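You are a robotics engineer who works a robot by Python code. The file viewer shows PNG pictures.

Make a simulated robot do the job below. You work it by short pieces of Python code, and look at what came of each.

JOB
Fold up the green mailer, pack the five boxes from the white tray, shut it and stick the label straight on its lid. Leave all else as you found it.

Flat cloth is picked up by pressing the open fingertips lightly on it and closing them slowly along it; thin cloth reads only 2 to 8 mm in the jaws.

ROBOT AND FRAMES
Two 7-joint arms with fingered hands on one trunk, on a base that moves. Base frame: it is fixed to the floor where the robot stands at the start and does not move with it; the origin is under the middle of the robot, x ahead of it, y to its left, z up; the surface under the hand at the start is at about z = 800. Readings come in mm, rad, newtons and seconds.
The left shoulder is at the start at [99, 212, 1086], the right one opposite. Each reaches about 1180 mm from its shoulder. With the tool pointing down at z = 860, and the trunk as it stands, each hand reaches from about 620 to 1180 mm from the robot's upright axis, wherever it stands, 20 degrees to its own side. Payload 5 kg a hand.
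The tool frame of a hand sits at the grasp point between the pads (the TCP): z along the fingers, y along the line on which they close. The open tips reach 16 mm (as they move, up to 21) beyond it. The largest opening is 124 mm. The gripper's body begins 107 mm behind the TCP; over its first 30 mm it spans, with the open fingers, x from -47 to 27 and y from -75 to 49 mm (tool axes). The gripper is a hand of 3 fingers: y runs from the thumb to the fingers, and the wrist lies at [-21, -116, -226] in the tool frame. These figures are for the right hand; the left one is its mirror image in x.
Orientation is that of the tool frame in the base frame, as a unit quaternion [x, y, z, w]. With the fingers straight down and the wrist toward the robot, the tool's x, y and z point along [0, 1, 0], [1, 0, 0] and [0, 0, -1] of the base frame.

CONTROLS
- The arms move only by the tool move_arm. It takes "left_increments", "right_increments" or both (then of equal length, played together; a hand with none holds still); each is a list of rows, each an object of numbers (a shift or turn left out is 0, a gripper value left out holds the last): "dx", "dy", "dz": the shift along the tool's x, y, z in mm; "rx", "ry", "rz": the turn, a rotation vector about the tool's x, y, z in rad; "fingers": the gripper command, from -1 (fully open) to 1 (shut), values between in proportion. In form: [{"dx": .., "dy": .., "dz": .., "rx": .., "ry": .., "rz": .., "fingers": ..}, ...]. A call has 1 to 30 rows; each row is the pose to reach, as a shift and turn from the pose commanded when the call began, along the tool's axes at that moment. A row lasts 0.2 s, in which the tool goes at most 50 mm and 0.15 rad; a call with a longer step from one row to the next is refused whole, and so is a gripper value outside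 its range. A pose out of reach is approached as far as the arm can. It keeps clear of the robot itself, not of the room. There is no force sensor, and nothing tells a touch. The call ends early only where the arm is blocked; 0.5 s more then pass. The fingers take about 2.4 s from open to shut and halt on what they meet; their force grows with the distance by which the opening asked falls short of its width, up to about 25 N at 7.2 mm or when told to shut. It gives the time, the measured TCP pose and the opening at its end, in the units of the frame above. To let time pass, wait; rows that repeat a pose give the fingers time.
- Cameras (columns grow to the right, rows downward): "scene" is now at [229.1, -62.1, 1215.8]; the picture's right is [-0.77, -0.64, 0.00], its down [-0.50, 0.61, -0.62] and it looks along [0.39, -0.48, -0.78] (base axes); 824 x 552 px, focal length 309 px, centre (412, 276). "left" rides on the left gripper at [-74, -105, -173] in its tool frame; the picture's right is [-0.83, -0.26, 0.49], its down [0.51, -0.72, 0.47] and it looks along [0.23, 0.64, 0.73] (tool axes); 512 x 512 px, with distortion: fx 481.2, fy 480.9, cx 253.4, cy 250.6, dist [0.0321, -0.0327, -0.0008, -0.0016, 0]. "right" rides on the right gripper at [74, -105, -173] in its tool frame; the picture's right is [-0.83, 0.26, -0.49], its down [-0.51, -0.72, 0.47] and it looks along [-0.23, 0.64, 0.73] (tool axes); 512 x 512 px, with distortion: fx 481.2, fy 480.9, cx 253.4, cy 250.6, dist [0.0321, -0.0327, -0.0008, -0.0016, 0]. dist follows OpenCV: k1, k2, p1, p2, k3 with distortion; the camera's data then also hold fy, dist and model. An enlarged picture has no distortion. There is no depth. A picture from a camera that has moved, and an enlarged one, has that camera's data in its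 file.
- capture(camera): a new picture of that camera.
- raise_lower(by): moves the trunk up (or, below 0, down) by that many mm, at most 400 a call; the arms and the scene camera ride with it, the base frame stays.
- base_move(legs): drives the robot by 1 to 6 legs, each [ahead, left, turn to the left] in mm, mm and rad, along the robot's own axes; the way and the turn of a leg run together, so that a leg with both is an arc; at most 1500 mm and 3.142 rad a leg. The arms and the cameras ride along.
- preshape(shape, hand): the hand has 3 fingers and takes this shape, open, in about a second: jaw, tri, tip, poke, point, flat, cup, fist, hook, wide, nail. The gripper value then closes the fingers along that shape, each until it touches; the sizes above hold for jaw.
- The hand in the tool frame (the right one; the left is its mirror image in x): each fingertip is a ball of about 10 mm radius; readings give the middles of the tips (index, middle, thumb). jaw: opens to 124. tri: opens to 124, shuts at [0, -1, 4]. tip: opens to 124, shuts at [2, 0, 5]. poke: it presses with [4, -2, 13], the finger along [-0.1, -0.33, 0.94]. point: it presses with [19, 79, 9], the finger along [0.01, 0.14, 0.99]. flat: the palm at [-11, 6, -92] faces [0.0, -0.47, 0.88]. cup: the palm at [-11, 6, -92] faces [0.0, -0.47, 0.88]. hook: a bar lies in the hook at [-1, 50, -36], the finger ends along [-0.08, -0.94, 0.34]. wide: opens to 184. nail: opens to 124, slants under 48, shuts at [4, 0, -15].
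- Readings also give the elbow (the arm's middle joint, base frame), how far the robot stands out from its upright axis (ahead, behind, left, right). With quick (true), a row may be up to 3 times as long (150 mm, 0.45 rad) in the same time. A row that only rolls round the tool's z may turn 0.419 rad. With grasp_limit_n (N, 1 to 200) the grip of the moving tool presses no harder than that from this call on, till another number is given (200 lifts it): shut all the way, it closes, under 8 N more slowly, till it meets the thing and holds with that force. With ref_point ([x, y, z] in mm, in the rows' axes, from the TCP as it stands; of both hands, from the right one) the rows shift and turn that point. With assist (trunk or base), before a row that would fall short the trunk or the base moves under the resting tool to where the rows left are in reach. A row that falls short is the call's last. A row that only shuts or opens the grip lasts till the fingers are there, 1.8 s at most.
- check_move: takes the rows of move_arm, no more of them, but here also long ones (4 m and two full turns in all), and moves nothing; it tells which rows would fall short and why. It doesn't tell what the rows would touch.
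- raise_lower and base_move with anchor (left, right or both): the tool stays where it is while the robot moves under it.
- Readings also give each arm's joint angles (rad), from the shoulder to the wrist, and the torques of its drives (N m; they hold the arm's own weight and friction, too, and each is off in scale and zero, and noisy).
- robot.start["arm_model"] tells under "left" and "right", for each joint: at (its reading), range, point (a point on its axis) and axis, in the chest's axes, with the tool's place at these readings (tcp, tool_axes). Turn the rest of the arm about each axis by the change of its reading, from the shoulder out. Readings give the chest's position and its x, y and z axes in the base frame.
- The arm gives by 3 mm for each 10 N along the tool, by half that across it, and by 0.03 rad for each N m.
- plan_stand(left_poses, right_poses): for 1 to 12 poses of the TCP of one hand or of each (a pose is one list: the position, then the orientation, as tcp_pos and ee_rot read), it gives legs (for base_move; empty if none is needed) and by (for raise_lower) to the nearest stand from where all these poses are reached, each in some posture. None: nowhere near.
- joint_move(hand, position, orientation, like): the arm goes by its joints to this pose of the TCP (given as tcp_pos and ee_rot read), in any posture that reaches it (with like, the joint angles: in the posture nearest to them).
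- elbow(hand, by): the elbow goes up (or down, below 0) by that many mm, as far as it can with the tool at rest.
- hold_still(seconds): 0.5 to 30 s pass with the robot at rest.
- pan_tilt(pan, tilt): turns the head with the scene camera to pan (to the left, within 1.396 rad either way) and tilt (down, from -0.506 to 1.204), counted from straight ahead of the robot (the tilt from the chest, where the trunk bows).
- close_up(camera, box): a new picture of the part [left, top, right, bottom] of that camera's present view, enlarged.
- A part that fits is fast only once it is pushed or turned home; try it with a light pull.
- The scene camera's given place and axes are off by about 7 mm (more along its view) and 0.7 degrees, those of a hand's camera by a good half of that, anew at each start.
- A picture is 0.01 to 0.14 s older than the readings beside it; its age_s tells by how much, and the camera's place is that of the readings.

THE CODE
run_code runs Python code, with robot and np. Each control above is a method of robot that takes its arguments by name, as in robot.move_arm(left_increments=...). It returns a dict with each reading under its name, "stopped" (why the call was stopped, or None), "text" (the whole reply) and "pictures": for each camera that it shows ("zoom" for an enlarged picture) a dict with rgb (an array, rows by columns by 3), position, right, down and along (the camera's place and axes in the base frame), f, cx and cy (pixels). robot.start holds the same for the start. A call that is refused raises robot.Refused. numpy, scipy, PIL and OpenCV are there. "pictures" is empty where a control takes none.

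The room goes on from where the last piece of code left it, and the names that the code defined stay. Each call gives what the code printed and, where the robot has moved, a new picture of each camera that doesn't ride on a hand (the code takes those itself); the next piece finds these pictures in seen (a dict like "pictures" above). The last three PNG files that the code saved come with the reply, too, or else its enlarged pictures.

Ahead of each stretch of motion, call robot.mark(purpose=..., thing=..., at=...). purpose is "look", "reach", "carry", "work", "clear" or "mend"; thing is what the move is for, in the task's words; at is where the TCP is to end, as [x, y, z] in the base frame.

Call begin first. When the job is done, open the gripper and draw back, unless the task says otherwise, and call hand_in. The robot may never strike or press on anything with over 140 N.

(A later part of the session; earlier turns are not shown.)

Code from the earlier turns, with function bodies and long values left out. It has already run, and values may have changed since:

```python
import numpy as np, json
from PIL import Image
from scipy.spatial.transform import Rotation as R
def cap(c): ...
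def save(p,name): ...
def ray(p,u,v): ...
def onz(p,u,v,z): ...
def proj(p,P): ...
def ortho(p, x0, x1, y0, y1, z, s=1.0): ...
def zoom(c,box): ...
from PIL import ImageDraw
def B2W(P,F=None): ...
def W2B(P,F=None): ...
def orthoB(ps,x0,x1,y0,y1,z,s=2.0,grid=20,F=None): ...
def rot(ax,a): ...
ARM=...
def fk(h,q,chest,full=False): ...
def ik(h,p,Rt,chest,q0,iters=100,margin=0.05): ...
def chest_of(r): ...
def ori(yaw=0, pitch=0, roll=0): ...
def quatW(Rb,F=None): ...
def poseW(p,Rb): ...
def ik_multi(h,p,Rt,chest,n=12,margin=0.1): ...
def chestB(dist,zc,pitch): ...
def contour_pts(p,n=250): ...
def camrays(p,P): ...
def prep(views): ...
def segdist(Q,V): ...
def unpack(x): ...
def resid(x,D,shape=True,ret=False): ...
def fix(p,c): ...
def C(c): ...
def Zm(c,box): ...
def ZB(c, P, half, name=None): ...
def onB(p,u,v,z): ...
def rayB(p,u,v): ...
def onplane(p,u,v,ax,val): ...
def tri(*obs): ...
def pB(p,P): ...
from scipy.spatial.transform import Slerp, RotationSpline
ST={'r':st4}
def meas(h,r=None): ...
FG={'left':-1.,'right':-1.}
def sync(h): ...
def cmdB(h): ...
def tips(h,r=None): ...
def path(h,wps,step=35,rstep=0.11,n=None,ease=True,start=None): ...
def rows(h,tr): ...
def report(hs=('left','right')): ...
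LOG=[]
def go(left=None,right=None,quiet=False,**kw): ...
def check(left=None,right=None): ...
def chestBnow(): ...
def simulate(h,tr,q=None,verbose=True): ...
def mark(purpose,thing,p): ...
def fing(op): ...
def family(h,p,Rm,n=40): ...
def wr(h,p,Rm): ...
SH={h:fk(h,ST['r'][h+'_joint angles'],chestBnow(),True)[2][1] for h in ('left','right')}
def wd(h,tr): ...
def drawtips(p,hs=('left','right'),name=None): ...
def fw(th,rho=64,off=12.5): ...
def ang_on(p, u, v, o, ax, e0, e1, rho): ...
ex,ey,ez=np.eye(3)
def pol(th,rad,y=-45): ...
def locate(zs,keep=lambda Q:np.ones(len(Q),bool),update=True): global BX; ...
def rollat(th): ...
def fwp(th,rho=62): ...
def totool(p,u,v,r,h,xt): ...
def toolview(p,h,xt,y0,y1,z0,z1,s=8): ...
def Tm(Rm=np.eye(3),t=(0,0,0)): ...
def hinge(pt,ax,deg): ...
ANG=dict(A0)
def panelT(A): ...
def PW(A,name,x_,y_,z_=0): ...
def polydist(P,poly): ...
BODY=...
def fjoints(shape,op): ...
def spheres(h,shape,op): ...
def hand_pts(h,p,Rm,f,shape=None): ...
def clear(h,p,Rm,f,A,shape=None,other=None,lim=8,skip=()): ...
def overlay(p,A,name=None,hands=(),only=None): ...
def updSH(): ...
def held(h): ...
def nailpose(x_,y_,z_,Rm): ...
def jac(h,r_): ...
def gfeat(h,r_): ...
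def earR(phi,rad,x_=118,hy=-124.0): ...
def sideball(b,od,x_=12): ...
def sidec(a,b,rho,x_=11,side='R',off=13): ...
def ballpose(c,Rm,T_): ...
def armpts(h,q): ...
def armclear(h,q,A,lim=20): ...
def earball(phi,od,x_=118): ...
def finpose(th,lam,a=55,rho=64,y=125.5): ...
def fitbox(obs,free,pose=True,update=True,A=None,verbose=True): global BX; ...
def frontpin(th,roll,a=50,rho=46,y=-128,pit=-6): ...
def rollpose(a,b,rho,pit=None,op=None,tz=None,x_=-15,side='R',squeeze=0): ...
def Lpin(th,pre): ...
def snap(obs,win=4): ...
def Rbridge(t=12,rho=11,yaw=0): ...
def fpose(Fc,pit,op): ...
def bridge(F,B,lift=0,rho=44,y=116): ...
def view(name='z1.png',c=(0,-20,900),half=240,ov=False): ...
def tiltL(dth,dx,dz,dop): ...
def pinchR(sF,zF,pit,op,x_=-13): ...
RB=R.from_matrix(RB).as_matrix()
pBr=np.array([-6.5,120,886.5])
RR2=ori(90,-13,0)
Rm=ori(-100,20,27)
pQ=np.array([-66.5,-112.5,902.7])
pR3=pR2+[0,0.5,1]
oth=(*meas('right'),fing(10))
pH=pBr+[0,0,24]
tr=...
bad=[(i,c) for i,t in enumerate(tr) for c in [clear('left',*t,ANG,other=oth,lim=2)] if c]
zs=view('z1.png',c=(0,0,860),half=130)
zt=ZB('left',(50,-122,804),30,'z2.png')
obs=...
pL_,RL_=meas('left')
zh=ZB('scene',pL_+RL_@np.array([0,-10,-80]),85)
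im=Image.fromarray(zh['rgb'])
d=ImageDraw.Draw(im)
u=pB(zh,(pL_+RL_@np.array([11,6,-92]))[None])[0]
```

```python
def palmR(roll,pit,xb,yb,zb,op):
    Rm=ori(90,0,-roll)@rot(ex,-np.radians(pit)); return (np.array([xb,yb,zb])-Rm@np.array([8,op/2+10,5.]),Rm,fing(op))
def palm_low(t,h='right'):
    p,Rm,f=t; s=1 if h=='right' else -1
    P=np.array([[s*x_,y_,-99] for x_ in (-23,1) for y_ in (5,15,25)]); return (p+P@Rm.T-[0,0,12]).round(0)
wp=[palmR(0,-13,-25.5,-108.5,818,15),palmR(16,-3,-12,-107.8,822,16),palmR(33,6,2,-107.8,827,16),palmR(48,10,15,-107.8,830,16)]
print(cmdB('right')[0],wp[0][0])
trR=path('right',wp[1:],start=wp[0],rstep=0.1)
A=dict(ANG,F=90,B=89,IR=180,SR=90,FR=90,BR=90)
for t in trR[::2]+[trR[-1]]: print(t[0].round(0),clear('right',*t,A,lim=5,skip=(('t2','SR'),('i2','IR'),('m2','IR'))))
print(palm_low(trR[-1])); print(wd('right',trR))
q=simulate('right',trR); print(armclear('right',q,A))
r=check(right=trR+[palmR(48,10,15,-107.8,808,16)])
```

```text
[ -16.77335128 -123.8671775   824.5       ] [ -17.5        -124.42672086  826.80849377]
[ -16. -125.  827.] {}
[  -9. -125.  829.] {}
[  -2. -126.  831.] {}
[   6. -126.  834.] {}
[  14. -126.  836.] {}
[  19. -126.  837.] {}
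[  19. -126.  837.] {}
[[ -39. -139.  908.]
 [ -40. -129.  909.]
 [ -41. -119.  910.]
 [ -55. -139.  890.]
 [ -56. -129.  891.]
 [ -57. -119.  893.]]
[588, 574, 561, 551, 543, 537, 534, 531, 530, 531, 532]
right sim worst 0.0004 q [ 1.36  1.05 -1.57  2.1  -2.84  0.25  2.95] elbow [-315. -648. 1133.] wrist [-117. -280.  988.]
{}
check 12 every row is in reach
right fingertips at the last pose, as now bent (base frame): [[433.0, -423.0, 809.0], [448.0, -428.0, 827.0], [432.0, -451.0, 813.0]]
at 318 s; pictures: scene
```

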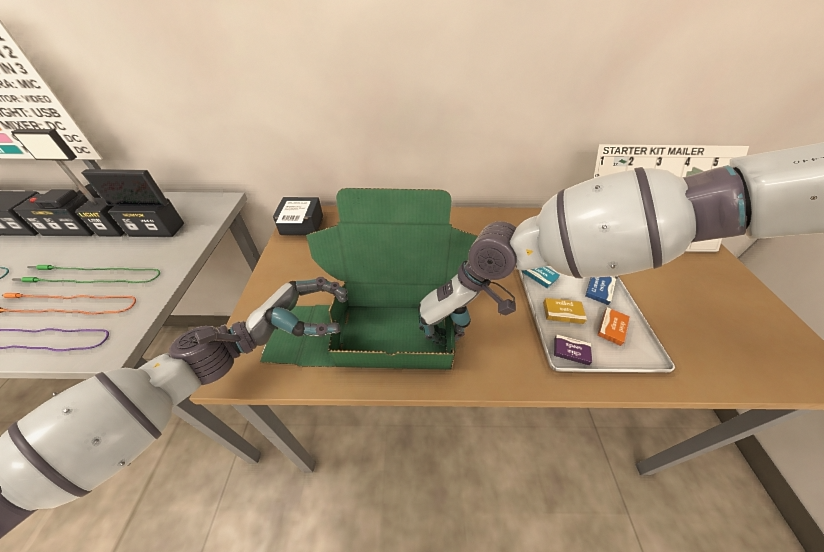

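```python
pBr=np.array([-6.5,120,885.5])
mark('work','front and back walls of the mailer upright',pBr)
go(left=path('left',[(pBr+[0,0,10],RB,fing(56)),(pBr,RB,fing(47))],n=5))
wp=[palmR(0,-13,-25.5,-108.5,818,15),palmR(16,-4,-12,-107.8,822,16),palmR(33,4,2,-107.8,827,16),palmR(48,7,15,-107.8,830,16)]
trR=[wp[0]]+path('right',wp[1:],start=wp[0],rstep=0.09)
mark('reach','top of the right side wall of the mailer',trR[-1][0])
go(right=trR,grasp_limit_n=200)
zs=view('z1.png',c=(0,0,860),half=150); overlay(zs,dict(ANG,F=90,B=90),'z1.png',only=['F','B','base'])
zt=ZB('left',(-10,-122,850),95,'z2.png'); save(C('right'),'z3.png')
```

```text
L tcp [ -5.9 120.5 891.1] err [0.6 0.5 5.6] rot err [-0.002 -0.013 -0.   ] open 39.8 elbow [-504.  535.  977.]
   tips [[21.4, 113.8, 903.6], [25.4, 117.3, 881.9], [-29.0, 118.5, 889.6]] q [0.469, 0.902, -0.506, 1.826, -0.525, 0.461, 2.627]
R tcp [  18.1 -126.7  839.2] err [-0.2 -0.4  1.4] rot err [-0.003 -0.002 -0.002] open 15.2 elbow [-334. -646. 1098.]
   tips [[14.5, -108.7, 831.5], [29.4, -108.9, 849.0], [21.9, -141.4, 835.3]] q [1.183, 1.033, -1.351, 2.131, -2.684, 0.38, 2.73]
at 323 s; pictures: scene, z1.png, z2.png, z3.png
```

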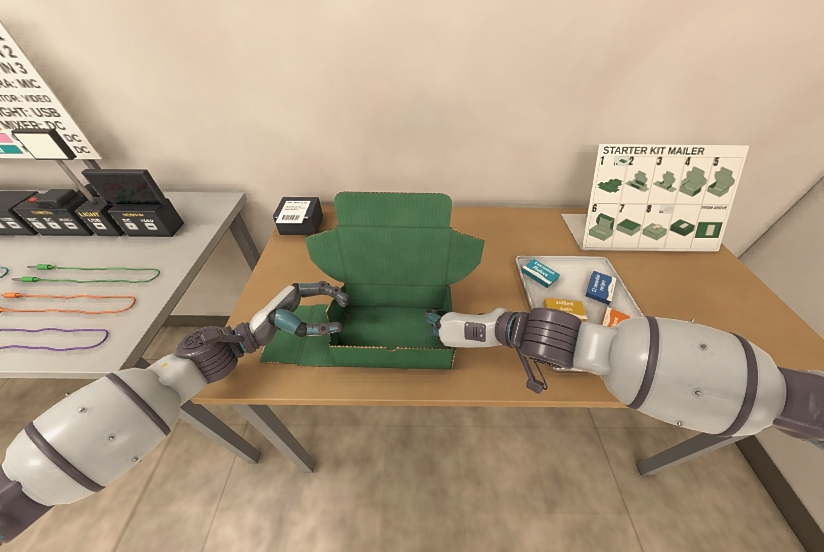

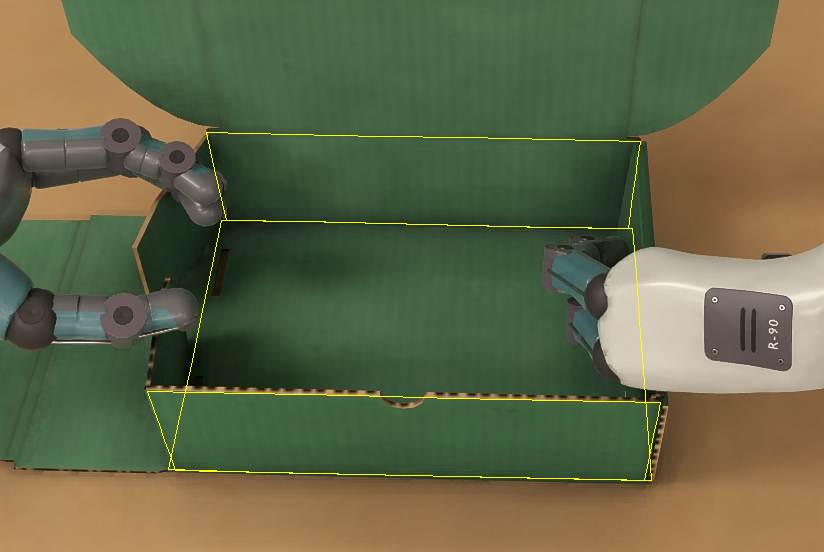

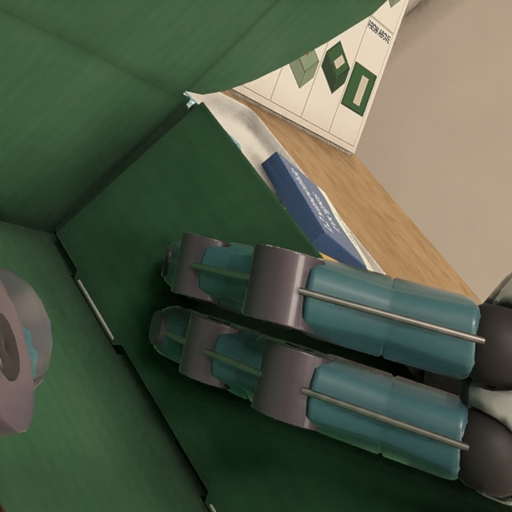

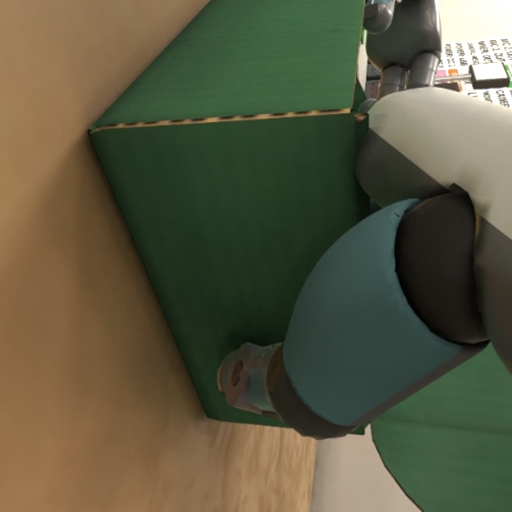

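```python
zt=ZB('left',(45,-122,804),28,'z2.png'); zr=ZB('right',(-65,-125,885),28,'z3.png')
```

```text
at 323 s; pictures: z2.png, z3.png
```

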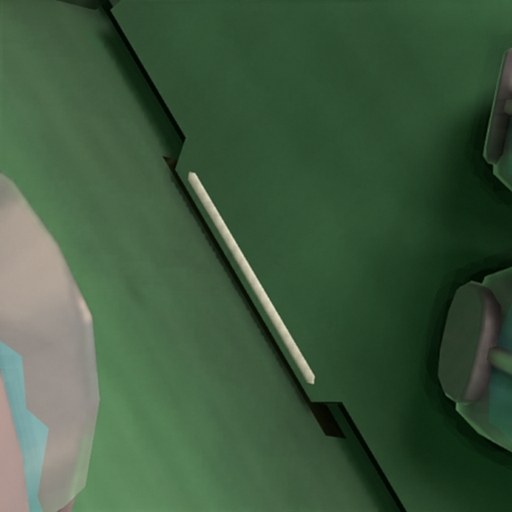

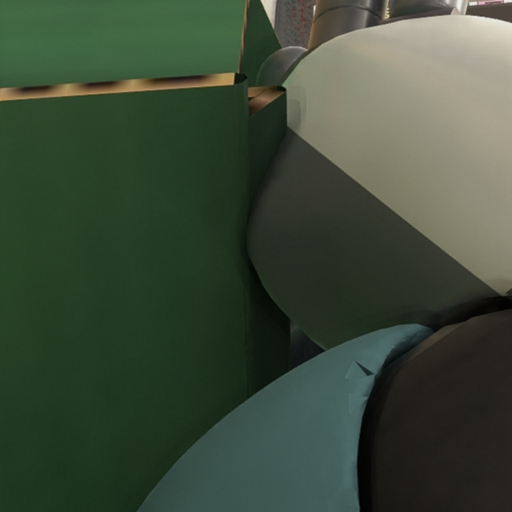

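```python
mark('work','right inner wall of the mailer into its slots',palmR(48,7,15,-107.8,826,10)[0])
def pz(zb,op): 
    t=palmR(48,7,15,-107.8,zb,16); return (t[0],t[1],fing(op))
go(right=[pz(826,16),pz(821,16),pz(817,16),pz(816,14.5),pz(816,13),pz(816,11.5),pz(816,10),pz(816,8.5)])
zt=ZB('left',(45,-122,804),28,'z2.png'); zr=ZB('right',(-65,-125,885),28,'z3.png')
```

```text
R tcp [  15.4 -124.   832.1] err [-2.9  2.2  8.3] rot err [-0.001  0.031 -0.008] open 8.4 elbow [-342. -639. 1078.]
   tips [[10.8, -108.8, 823.5], [27.8, -109.2, 841.3], [19.5, -139.1, 826.9]] q [1.103, 1.011, -1.258, 2.114, -2.567, 0.41, 2.608]
at 325 s; pictures: scene, z2.png, z3.png
```

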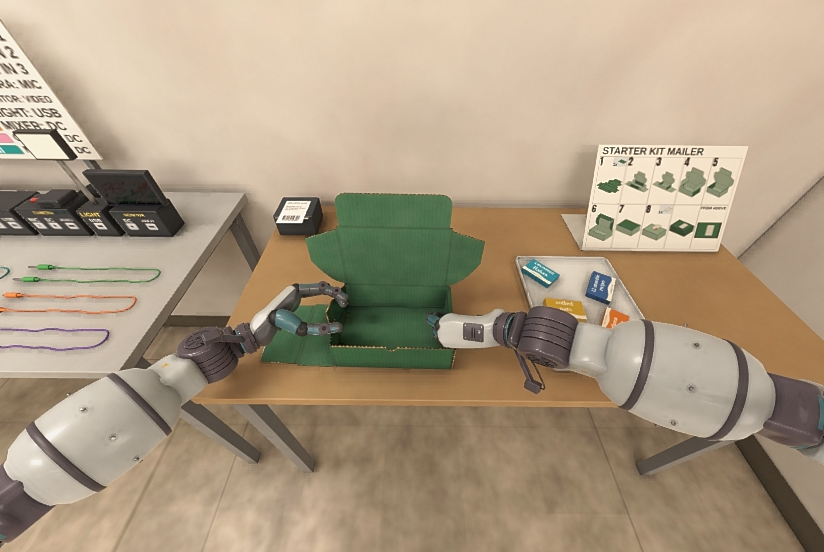

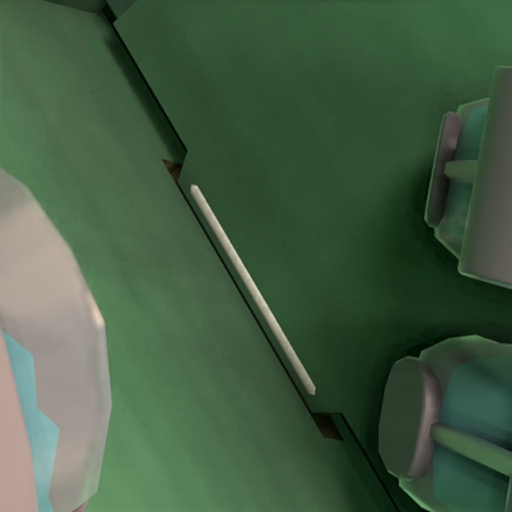

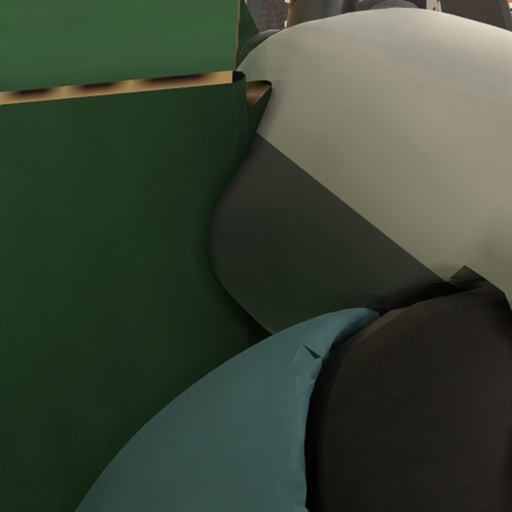

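```python
def pz(zb,op,dy=0,dx=0): 
    t=palmR(48,7,15+dx,-107.8+dy,zb,16); return (t[0],t[1],fing(op))
go(right=[pz(813,8.5,-1.3,1),pz(810,8.5,-2.6,2),pz(807,8.5,-3.9,3),pz(805,8.5,-5,3.5)])
zt=ZB('left',(45,-122,804),28,'z2.png'); zr=ZB('right',(-65,-125,885),28,'z3.png')
```

```text
R tcp [  15.5 -125.4  828.4] err [-6.3  5.9 15.6] rot err [-0.005  0.058 -0.017] open 9.7 elbow [-355. -634. 1060.]
   tips [[10.8, -110.1, 819.9], [28.2, -110.7, 837.2], [19.7, -139.5, 824.7]] q [1.023, 0.99, -1.155, 2.107, -2.466, 0.459, 2.499]
at 326 s; pictures: scene, z2.png, z3.png
```

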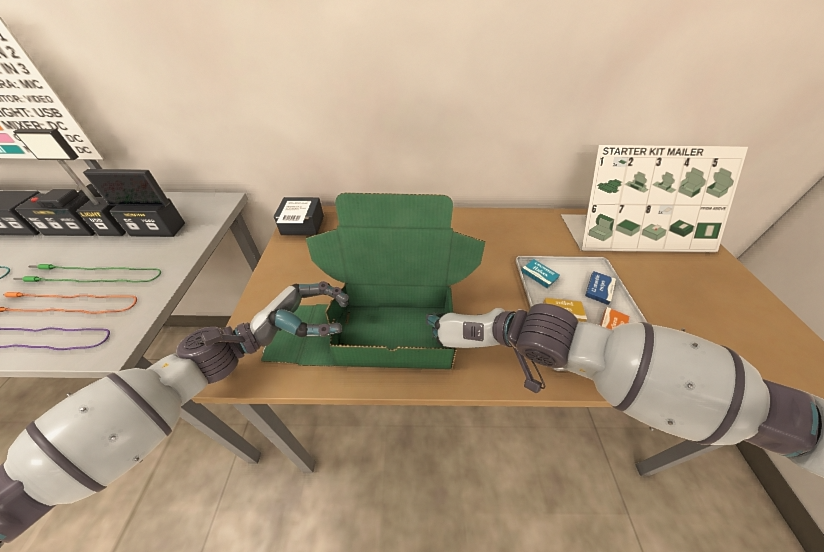

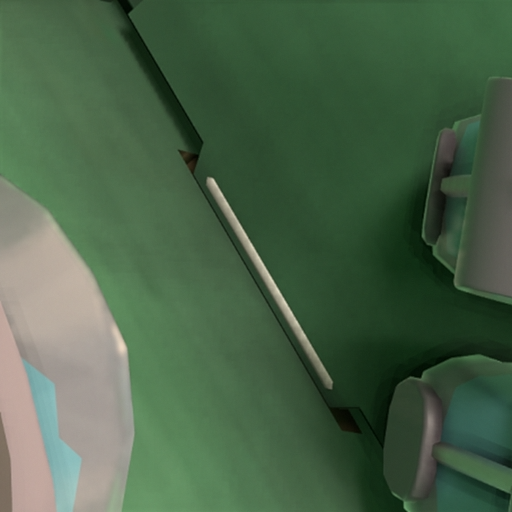

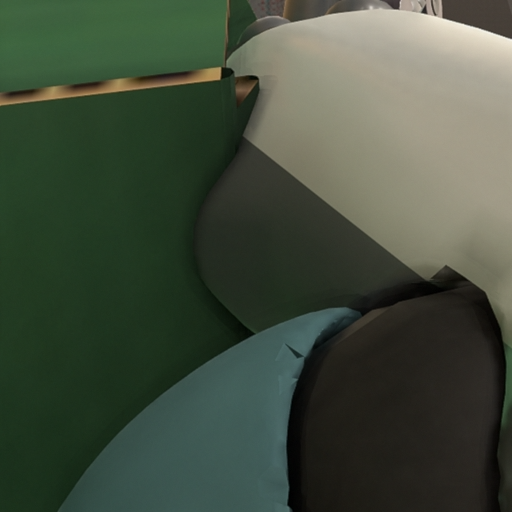

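```python
go(right=[pz(805,o,-5,3.5) for o in (7,5.5,4.5,3.5,2.5,1.5)])
zt=ZB('left',(45,-122,804),28,'z2.png'); zr=ZB('right',(-65,-125,885),28,'z3.png')
```

```text
R tcp [  15.5 -125.9  828.1] err [-6.3  5.4 15.3] rot err [-0.008  0.059 -0.02 ] open 7.7 elbow [-354. -635. 1056.]
   tips [[12.1, -113.6, 820.4], [28.5, -112.9, 837.4], [19.1, -137.1, 825.1]] q [1.021, 0.988, -1.152, 2.108, -2.47, 0.466, 2.503]
at 328 s; pictures: scene, z2.png, z3.png
```

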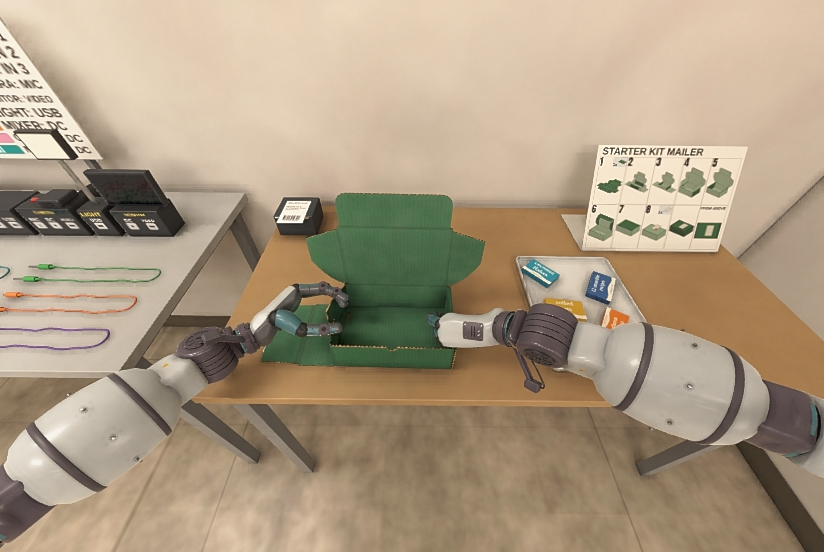

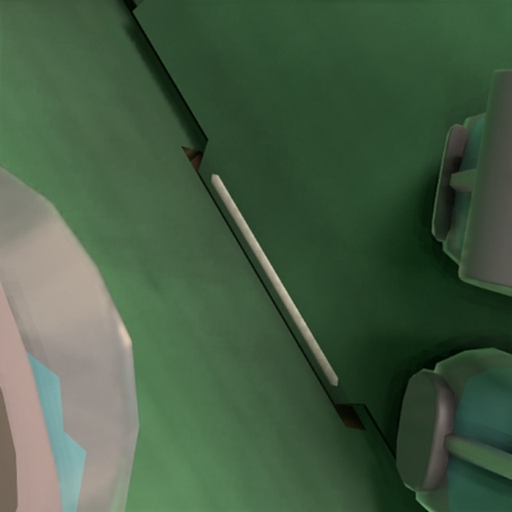

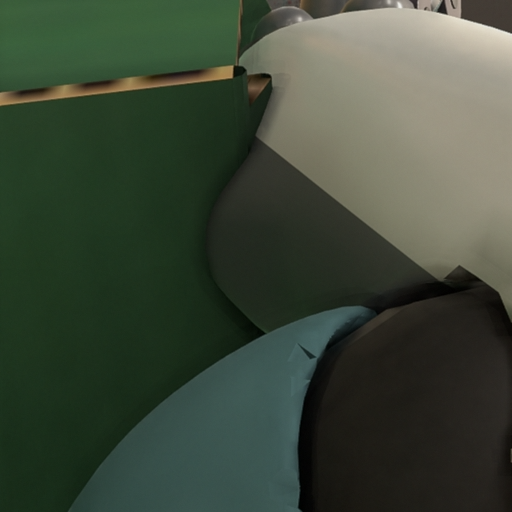

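```python
def force(h,r1,r0,P):
    q=np.array(r1[h+'_joint angles']); ch=chestBnow(); p,Rt,pts,axs=fk(h,q,ch,True)
    J=np.cross(axs,(np.array(P)-pts))/1000; dt=np.array(r1[h+'_joint torques'])-np.array(r0[h+'_joint torques'])
    w=1/np.array([2.5,2.5,1.5,1.5,0.4,0.4,0.25]); F=np.linalg.lstsq(J*w[:,None],dt*w,rcond=None)[0]; return F.round(1),(J@F-dt).round(1)
for r in LOG[-3:]: print(force('right',r,LOG[-4],(-55,-122,886)))
i0=[i for i,r in enumerate(LOG) if 301<r['time_s']<302.5][0]
for r in LOG[i0+1:i0+11]: print(r['time_s'],force('left',r,LOG[i0],(-75,-120,886)) )
print(R.from_matrix(meas('right')[1]@cmdB('right')[1].T).as_rotvec())
```

```text
(array([ -0.6,  -3.5, -14.1]), array([ 0.6, -0.2,  0.1, -0.2,  0.2,  0.1,  0.2]))
(array([  2.6, -11.6, -31.4]), array([ 0.7, -0.6,  0.5, -0.7,  0.5,  0.3,  0.3]))
(array([  3.2, -11.1, -29.2]), array([ 1.2, -1. ,  0.6, -0.5,  0.5,  0.4,  0.4]))
303.3 (array([ -2.9,   2.5, -44.4]), array([-0.4,  0.2,  0.3, -0.6,  0. , -0. ,  0.2]))
304.2 (array([ -6. ,   3. , -49.9]), array([-0.5,  1.1,  0.1, -0.8,  0. , -0.1,  0.3]))
305.2 (array([-2.6,  5.9, -2.3]), array([-2.1,  0.5,  0.7, -0.6,  0. , -0.1,  0.2]))
305.8 (array([-0.2,  3.4, -4.9]), array([-0.4, -0.6,  0.2,  0.4, -0.3,  0. ,  0.2]))
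306.8 (array([ -3.8,   3.3, -53.3]), array([-1.3,  1.7,  0.1, -0.7, -0. , -0.2,  0.3]))
309.2 (array([-2.5,  1.2, -5.4]), array([-1. , -0.3,  0.7, -0.7,  0. , -0. ,  0.2]))
310.1 (array([ -3.9,   3.4, -29.9]), array([-0.7,  0.5,  0.3, -0.6, -0.1, -0.1,  0.3]))
312.1 (array([ -1.9,   1.7, -28.9]), array([ 0.7,  0.5, -0.2, -0.5, -0.1, -0.1,  0.3]))
313.4 (array([ -4. ,   4.4, -27.8]), array([-1.1,  1.4,  0. , -0.5,  0. , -0.2,  0.2]))
318.0 (array([-7.5, 17.1, -0. ]), array([ 4.2, -7.7,  0.2, -3.8, -0.7,  0.3,  0.4]))
[-0.00778009  0.05898669 -0.02034904]
at 328 s; pictures: none, as the robot has not moved
```

```python
ZB('left',(-45,-122,804),30,'z1.png'); ZB('left',(80,-122,880),25,'z2.png'); ZB('right',(-83,-127,880),12,'z3.png');
print(W2B(C('right')['position']),W2B(C('left')['position']))
```

```text
[-149.01858466 -248.02704844  892.16467212] [-114.87949723  282.68445282  972.7274638 ]
at 328 s; pictures: z1.png, z2.png, z3.png
```

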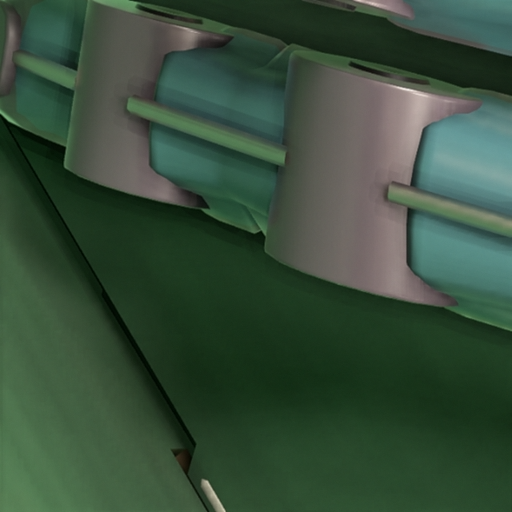

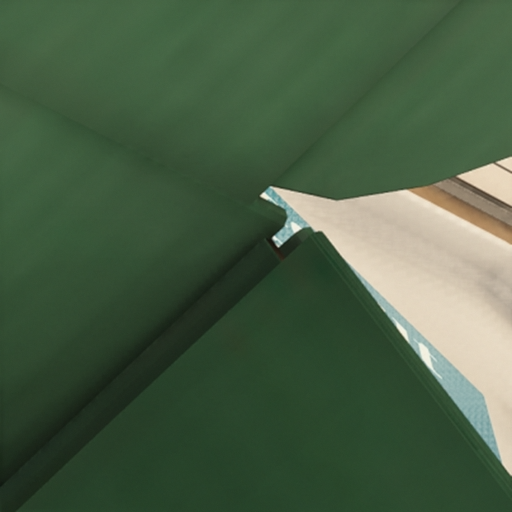

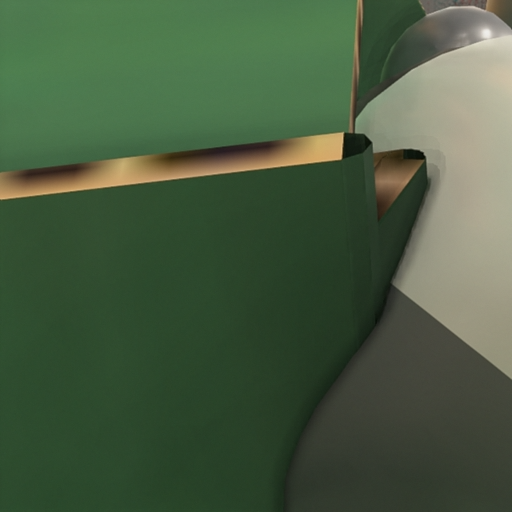

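```python
def pz(zb,op,dy=0,dx=0,pit=7,rl=48): 
    t=palmR(rl,pit,15+dx,-107.8+dy,zb,16); return (t[0],t[1],fing(op))
r0=LOG[-4]
go(right=[pz(803,4,-5,4,6.5),pz(800,6.5,-5.5,4.5,6,48.5),pz(797,7,-6,5,5.3,49),pz(795,7,-6.5,6,4.5,49.5)])
print(force('right',ST['r'],r0,(-55,-122,886)))
zt=ZB('left',(45,-122,804),28,'z2.png'); zr=ZB('right',(-65,-125,885),28,'z3.png')
```

```text
R tcp [  15.5 -126.2  825. ] err [-7.9  6.4 21.6] rot err [ 0.01   0.091 -0.002] open 8.1 elbow [-375. -620. 1026.]
   tips [[13.0, -111.4, 817.1], [29.4, -111.4, 834.1], [18.9, -137.1, 822.3]] q [0.901, 0.944, -1.0, 2.11, -2.421, 0.543, 2.396]
(array([ -3.7, -11.9, -49. ]), array([ 1. , -1.6,  1. , -0.6,  0.4,  0.3,  0.2]))
at 329 s; pictures: scene, z2.png, z3.png
```

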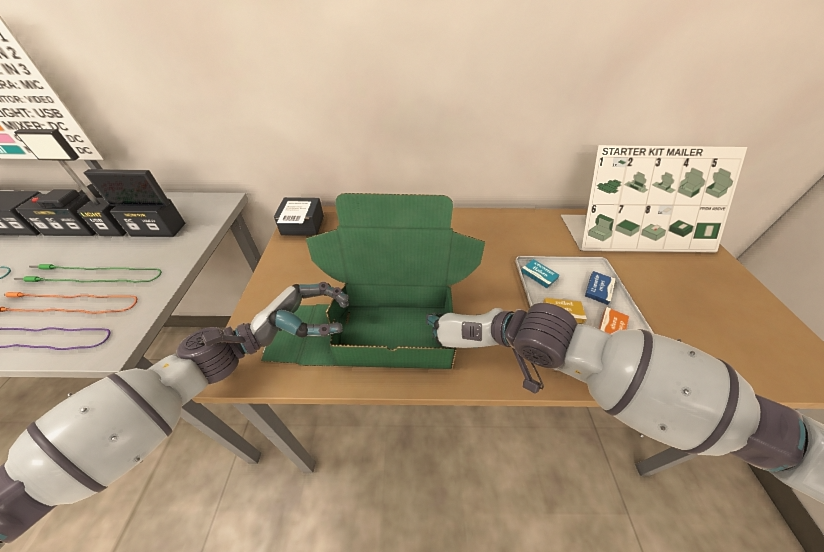

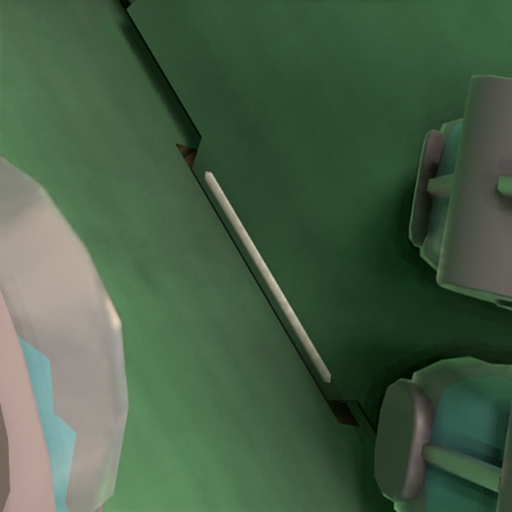

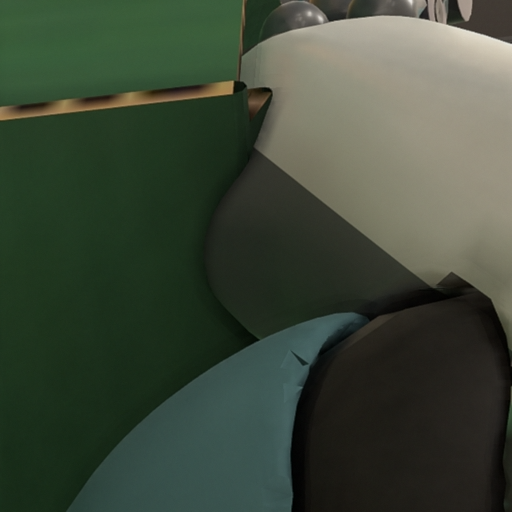

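```python
mark('work','check that the right inner wall holds',pz(828,20)[0])
go(right=[pz(802,9,-5.5,4.5,5.5,49),pz(810,12,-4,2.5,6.3,48.5),pz(818,15,-2,1),pz(824,18,-1,0),pz(829,21,-1,0)])
zt=ZB('left',(45,-122,804),28,'z2.png'); zr=ZB('right',(-65,-125,885),28,'z3.png'); ZB('scene',(40,-115,830),50,'z1.png');
```

```text
R tcp [  17.5 -128.2  838.8] err [-0.8 -0.9  2. ] rot err [-0.003 -0.007 -0.005] open 21.3 elbow [-380. -627. 1034.]
   tips [[14.5, -106.6, 830.5], [30.6, -107.9, 848.5], [21.4, -148.5, 835.3]] q [0.885, 0.965, -0.997, 2.128, -2.45, 0.475, 2.37]
at 332 s; pictures: scene, z2.png, z3.png, z1.png
```

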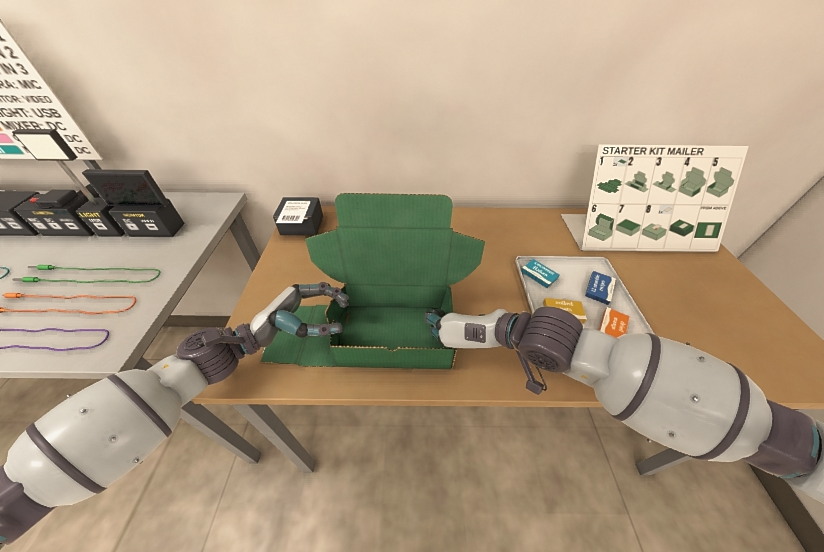

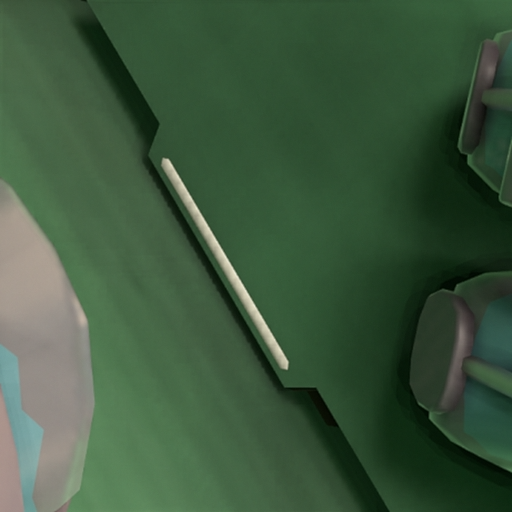

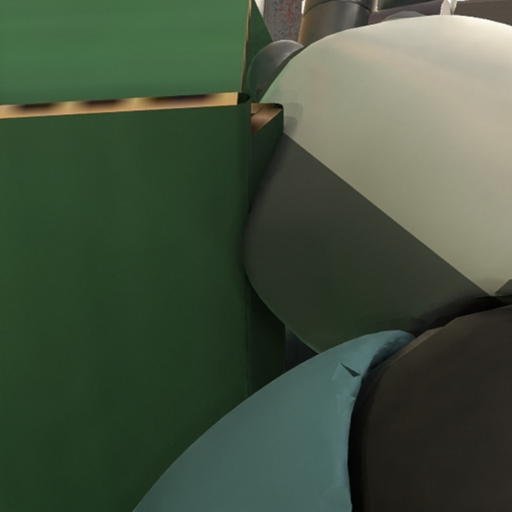

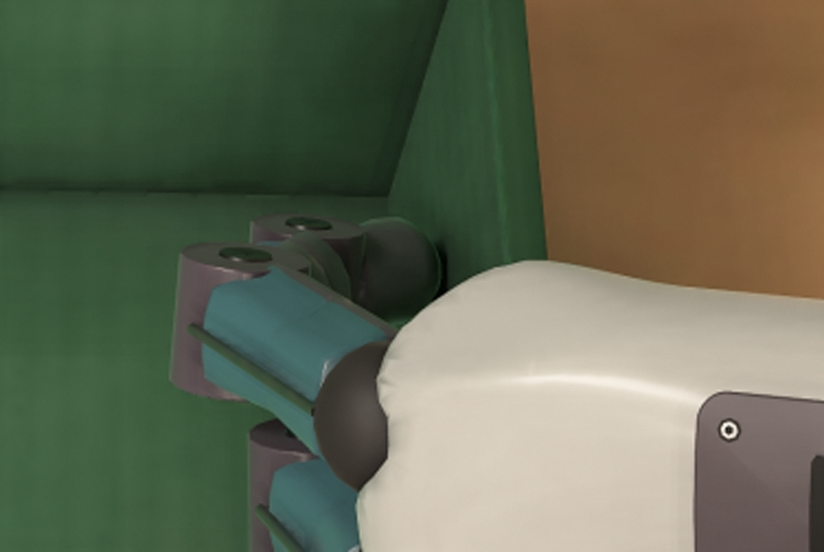

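```python
print(ARM['right'].keys())
print([j['range'] for j in robot.start['arm_model']['right']['joints']] if 'joints' in robot.start['arm_model']['right'] else robot.start['arm_model']['right'])
updSH(); print(SH)
```

```text
dict_keys(['at', 'rng', 'pt', 'ax', 'tcp', 'R'])
{'at': [0.7751, 2.56005, -0.85818, 2.07624, 0.15603, 0.32149, 2.00137], 'range': [[-1.15192, 2.96706], [-0.40143, 2.56563], [-2.56563, 2.56563], [0.03491, 2.51327], [-2.86234, 2.86234], [-2.00713, 2.00713], [-3.00197, 3.00197]], 'point': [[20.0, -128.0, 0.0], [20.0, -211.7, 0.0], [-63.9, -290.6, 85.7], [-232.5, -497.3, 291.3], [-104.0, -566.1, 291.9], [180.2, -652.3, 247.3], [232.8, -652.3, 231.3]], 'axis': [[0.0, -1.0, 0.0], [-0.7143, 0.0, -0.6998], [-0.5847, -0.5494, 0.5969], [0.2891, 0.5463, 0.7861], [0.9463, -0.2871, -0.1485], [0.2632, 0.4174, 0.8698], [0.9571, 0.0001, -0.2896]], 'slides': [False, False, False, False, False, False, False], 'tcp': [406.7, -630.9, 133.5], 'tool_axes': [[-0.0001, 1.0, 0.0], [0.8073, 0.0001, 0.5901], [0.5901, 0.0001, -0.8073]]}
{'left': array([-553.84841549,  168.06224555, 1286.27394257]), 'right': array([-545.28367781, -255.251118  , 1286.23509394])}
at 332 s; pictures: none, as the robot has not moved
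```

```python
from scipy.optimize import brentq
ez=np.array([0,0,1.])
A=dict(ANG,F=90,B=89,IR=180,SR=90,FR=90,BR=90,FL=87,BL=76,lid=-1)
othL=(*meas('left'),fing(42))
def balls(op): return np.array([[8.3,op/2+10.2,4.7],[-16,op/2+10.4,5],[0,-op/2-10.7,3.6]])
def RX(psi,gam,th): return rot(ex,-np.radians(th))@rot(ez,np.radians(gam))@ori(90,0,-psi)
def Xpose(psi,gam,op,xt,yt=-122.5,zt=895.5,dy=13):
    f=lambda th:(lambda b:b[:2,1].min()-b[2,1]-dy)(balls(op)@RX(psi,gam,th).T)
    th=brentq(f,0,100); Rm=RX(psi,gam,th); b=balls(op)@Rm.T; p=np.array([xt,yt,zt])-b[2]
    return (p,Rm,fing(op)),th,(p+b)
q0=np.array(ST['r']['right_joint angles']); cur=(*cmdB('right'),FG['right'])
for psi in (30,48,60):
  for gam in (0,-20,-40,20):
    for op in (45,):
        try: t,th,b=Xpose(psi,gam,op,0)
        except Exception as e: continue
        best=None
        for xt in (-60,-40,-20,0,20,40,60):
            t,th,b=Xpose(psi,gam,op,xt); c=clear('right',*t,A,other=othL,lim=4,skip=[(n,k) for n in('t2','i2','m2') for k in('IR','sR','SR','FR','BR')])
            sc=min(c.values()) if c else 4
            if best is None or sc>best[0]: best=(sc,xt,c,t,th,b)
        sc,xt,c,t,th,b=best
        tr=path('right',[t],start=cur); q=q0.copy(); w=0
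        for p_,R_,f_ in tr: q,e=ik('right',p_,R_,chestBnow(),q,60,0.03); w=max(w,e)
        print(psi,gam,'th',round(th),'xt',xt,c,'balls',b.round(0).tolist(),'ik',round(w,3),q.round(2),'wr',wr('right',t[0],t[1]).round(0))
```

```text
30 0 th 74 xt 20 {'m0-base': 4, 'm1-base': 4} balls [[13.0, -110.0, 831.0], [35.0, -98.0, 834.0], [20.0, -122.0, 896.0]] ik 0.0 [ 1.56  0.35 -1.67  1.83 -2.47  1.98  2.58] wr [ -77.   56. 1032.]
30 -20 th 74 xt 20 {} balls [[36.0, -110.0, 832.0], [56.0, -100.0, 843.0], [20.0, -122.0, 896.0]] ik 0.001 [ 1.65  0.3  -1.86  1.82 -2.61  1.98  2.91] wr [-99.  66. 997.]
30 -40 th 71 xt 0 {'palm-F': 4} balls [[37.0, -109.0, 842.0], [54.0, -103.0, 859.0], [0.0, -122.0, 896.0]] ik 0.211 [ 1.59  0.34 -1.8   1.82 -2.83  1.98  2.97] wr [-127.   75.  965.]
30 20 th 73 xt 40 {} balls [[11.0, -110.0, 837.0], [31.0, -96.0, 834.0], [40.0, -122.0, 896.0]] ik 0.001 [ 1.52  0.37 -1.51  1.76 -2.27  1.98  2.28] wr [ -22.   44. 1064.]
48 0 th 73 xt 40 {'m0-base': 4, 'm1-base': 4} balls [[35.0, -110.0, 831.0], [52.0, -92.0, 836.0], [40.0, -122.0, 896.0]] ik 0.001 [ 1.38  0.45 -1.52  1.97 -2.83  1.88  2.24] wr [-117.   14. 1025.]
48 -20 th 72 xt 40 {'i0-base': 0, 'i1-base': 0, 'm0-base': 2, 'm1-base': 2, 'palm-base': 3, 'palm-F': 2, 'm2-B': 0, 'i0-table': 3, 'i1-table': 3} balls [[58.0, -110.0, 833.0], [74.0, -94.0, 844.0], [40.0, -122.0, 896.0]] ik 0.042 [ 1.76  0.31 -2.07  1.91 -2.75  1.84  2.86] wr [-135.   31.  971.]
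48 -40 th 69 xt 40 {'i0-base': 1, 'palm-base': -5, 'flange-F': -13, 'palm-F': -2, 'i1-B': -2, 'i2-B': -5, 'm0-B': -9, 'm1-B': -13, 'm2-B': -7, 'palm-table': -2} balls [[79.0, -110.0, 843.0], [91.0, -97.0, 859.0], [40.0, -122.0, 896.0]] ik 0.236 [ 1.73  0.24 -2.06  1.78 -2.83  1.98  2.97] wr [-133.   49.  922.]
48 20 th 71 xt 60 {} balls [[33.0, -110.0, 836.0], [48.0, -91.0, 836.0], [60.0, -122.0, 896.0]] ik 0.001 [ 1.45  0.48 -1.45  1.92 -2.45  1.81  2.05] wr [ -59.   -5. 1075.]
60 0 th 72 xt 60 {'m0-base': 3, 'm1-base': 3} balls [[57.0, -110.0, 830.0], [69.0, -90.0, 837.0], [60.0, -122.0, 896.0]] ik 0.001 [ 1.55  0.52 -1.74  2.02 -2.83  1.67  2.28] wr [-128.  -22. 1015.]
60 -20 th 71 xt 60 {'i0-base': -3, 'i1-base': -3, 'm0-base': -2, 'm1-base': -2, 'palm-base': -7, 'flange-F': -1, 'palm-F': -1, 'i2-B': -6, 'm1-B': -8, 'm2-B': -11, 'i0-table': 0, 'i1-table': 0, 'm0-table': 1, 'm1-table': 1, 'palm-table': -4} balls [[80.0, -109.0, 833.0], [91.0, -91.0, 844.0], [60.0, -122.0, 896.0]] ik 0.137 [ 1.9   0.25 -2.29  1.94 -2.81  1.71  2.93] wr [-145.   -1.  951.]
60 -40 th 67 xt -60 {'i0-base': -10, 'i1-base': 1, 'palm-base': -13, 'i0-F': -10, 'm0-F': -1, 'palm-F': -22, 't1-F': 1, 't2-F': 3, 'i0-table': -7, 'i1-table': 4, 'palm-table': -15} balls [[-20.0, -110.0, 844.0], [-10.0, -93.0, 859.0], [-60.0, -122.0, 896.0]] ik 0.373 [-0.11 -0.37 -0.14  1.98 -2.83 -0.17 -0.01] wr [-257.   22.  893.]
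60 20 th 71 xt 60 {'palm-F': 1} balls [[34.0, -110.0, 836.0], [46.0, -88.0, 838.0], [60.0, -122.0, 896.0]] ik 0.0 [ 1.42  0.57 -1.44  2.03 -2.53  1.66  1.93] wr [ -89.  -45. 1074.]
at 332 s; pictures: none, as the robot has not moved
```

```python
BODY=[b for b in BODY if b[0] not in('cush','thenar')]+[('cush',(-23,8,-99),(1,8,-99),12),('cush',(-23,24,-97),(1,24,-97),12),('thenar',(2,-24,-115),(1,-36,-88),20)]
A=dict(ANG,F=90,B=89,IR=177,SR=90,FR=90,BR=90,FL=87,BL=76,lid=-1)
def Xi(psi,gam,th,op,xi,yi,zi):
    Rm=RX(psi,gam,th); return (np.array([xi,yi,zi])-Rm@balls(op)[0],Rm,fing(op))
def topclear(t):
    P,Rr,Nn=hand_pts('right',*t); d=np.hypot(np.hypot(np.maximum(np.abs(P[:,0])-83,0),np.maximum(np.abs(P[:,1]+125.3)-4.7,0)),np.maximum(P[:,2]-886.5,0))-Rr
    m=~np.isin(Nn,['i2']); k=np.argmin(np.where(m,d,99)); return round(float(d[k]),1),str(Nn[k])
print(topclear((*meas('right'),FG['right'])))
for th,gam,psi,op in [(0,2,46,32),(10,5,44,44),(20,8,42,54),(30,11,42,58),(40,14,44,58),(50,17,46,58),(60,20,48,56),(68,22,50,52),(72,22,50,48)]:
    print(th,[(z,)+topclear(Xi(psi,gam,th,op,20,-107.5,z)) for z in (832,838,844)],clear('right',*Xi(psi,gam,th,op,20,-107.5,838),A,other=othL,lim=6,skip=[(n,k) for n in('t2','i2','t1','t0','cush','thenar','tbase') for k in('IR','sR','SR','FR','BR')]),(Xi(psi,gam,th,op,20,-107.5,838)[0]+balls(op)@RX(psi,gam,th).T)[2].round(0))
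```

```text
(3.4, 'm2')
0 [(832, 3.5, 'm2'), (838, 3.5, 'm2'), (844, 3.5, 'm2')] {'m2-IR': 2} [  27. -160.  845.]
10 [(832, 7.3, 'm2'), (838, 7.3, 'm2'), (844, 7.3, 'm2')] {'m2-IR': 6} [  31. -170.  856.]
20 [(832, 10.8, 'm2'), (838, 10.8, 'm2'), (844, 10.8, 'm2')] {} [  36. -174.  869.]
30 [(832, 14.0, 'm2'), (838, 14.0, 'm2'), (844, 14.0, 'm2')] {} [  40. -170.  882.]
40 [(832, 15.4, 'i1'), (838, 15.4, 'i1'), (844, 15.4, 'i1')] {} [  44. -161.  891.]
50 [(832, 10.4, 't2'), (838, 13.0, 't2'), (844, 15.4, 'i1')] {} [  48. -150.  899.]
60 [(832, 1.8, 't2'), (838, 7.1, 't2'), (844, 12.8, 't2')] {} [  51. -137.  903.]
68 [(832, -1.0, 't2'), (838, 5.0, 't2'), (844, 11.0, 't2')] {'palm-F': 5} [  51. -126.  902.]
72 [(832, -3.3, 't2'), (838, 2.6, 't2'), (844, 8.6, 't2')] {'palm-F': 2} [  50. -120.  899.]
at 332 s; pictures: none, as the robot has not moved
```

```python
cur=(*cmdB('right'),FG['right'])
print((cur[0]+balls(21)@cur[1].T).round(1))
tX,thX,bX=Xpose(48,24,42,56,yt=-122.5,zt=900,dy=15); print(thX,bX.round(1))
wp=[Xi(46,3,3,33,17,-107,833),Xi(43,9,22,50,20,-107,838),Xi(44,16,45,54,23,-107.3,841),Xi(47,22,62,50,25,-107.5,844),tX]
trX=path('right',wp,rstep=0.1)
for t in trX: 
    b=t[0]+balls((1-t[2])*62)@t[1].T
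    print(b[0].round(1),b[2].round(0),topclear(t),clear('right',*t,A,other=othL,lim=6,skip=[(n,k) for n in('t2','i2','m2') for k in('IR','sR','SR','FR','BR')]))
print(clear('right',tX[0]-[0,3,14],tX[1],tX[2],A,other=othL,lim=8,skip=[(n,k) for n in('t2','i2') for k in('IR','sR','SR','FR','BR')]))
q=simulate('right',trX); print(armclear('right',q,A,40))
r=check(right=trX+[(tX[0]-[0,3,20],tX[1],tX[2])])
```

```text
[[  14.3 -106.2  829.2]
 [  30.8 -105.9  847.1]
 [  22.9 -147.9  832.7]]
67.36608450860481 [[  26.1 -107.5  846.1]
 [  41.1  -88.4  846.6]
 [  56.  -122.5  900. ]]
[  15.1 -106.9  830.7] [  24. -152.  836.] (4.1, 'm2') {}
[  17. -107.  833.] [  25. -160.  842.] (5.2, 'm2') {}
[  17.9 -107.   834.9] [  28. -163.  850.] (7.2, 'm2') {}
[  18.8 -107.   836.5] [  31. -166.  857.] (9.1, 'm2') {}
[  19.6 -107.   837.6] [  34. -168.  865.] (10.9, 'm2') {}
[  20.2 -107.4  838.3] [  37. -168.  872.] (12.2, 'm2') {}
[  21.  -108.2  839.2] [  40. -166.  878.] (13.2, 'm2') {}
[  21.7 -108.   840.1] [  43. -162.  885.] (14.9, 'i1') {}
[  22.4 -107.5  840.7] [  46. -158.  890.] (15.6, 'i1') {}
[  23.  -107.3  841. ] [  49. -153.  895.] (13.8, 't2') {}
[  23.7 -107.8  842. ] [  51. -147.  899.] (10.3, 't2') {}
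[  24.5 -107.9  843.2] [  54. -140.  902.] (7.8, 't2') {}
[  25.  -107.6  844. ] [  56. -133.  903.] (7.0, 't2') {}
[  25.7 -107.7  845.5] [  56. -126.  902.] (4.9, 't2') {}
[  26.1 -107.5  846.1] [  56. -122.  900.] (3.3, 't2') {}
{}
right sim worst 0.0004 q [ 1.46  0.51 -1.4   1.94 -2.36  1.78  2.02] elbow [-159. -450. 1078.] wrist [ -52.  -20. 1095.]
{}
check 16 every row is in reach
right fingertips at the last pose, as now bent (base frame): [[447.0, -431.0, 836.0], [468.0, -418.0, 838.0], [464.0, -445.0, 873.0]]
at 332 s; pictures: scene
```

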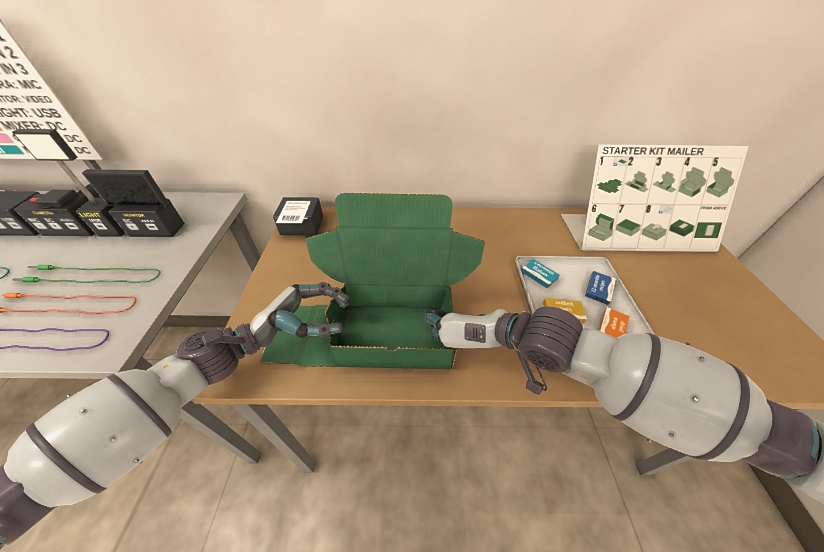

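```python
trX=path('right',wp,rstep=0.08)
mark('reach','top of the right side wall of the mailer',tX[0])
go(right=trX); report(['left'])
zs=view('z1.png',c=(0,-40,860),half=150)
zt=ZB('left',(30,-122,850),70,'z2.png'); save(C('right'),'z3.png')
```

```text
R tcp [  40.2 -109.6  876.4] err [-0.5 -0.1  1.2] rot err [ 0.002 -0.009 -0.002] open 41.4 elbow [-158. -449. 1076.]
   tips [[26.9, -108.2, 848.7], [41.2, -89.3, 851.1], [50.5, -120.2, 894.8]] q [1.452, 0.51, -1.398, 1.951, -2.367, 1.78, 2.023]
L tcp [ -5.9 121.6 892.1] err [0.6 1.6 6.6] rot err [ 0.001 -0.012  0.001] open 47.9 elbow [-506.  535.  980.]
   tips [[24.3, 114.0, 905.3], [30.3, 118.2, 881.2], [-40.7, 120.0, 885.5]] q [0.473, 0.908, -0.508, 1.829, -0.525, 0.457, 2.63]
at 336 s; pictures: scene, z1.png, z2.png, z3.png
```

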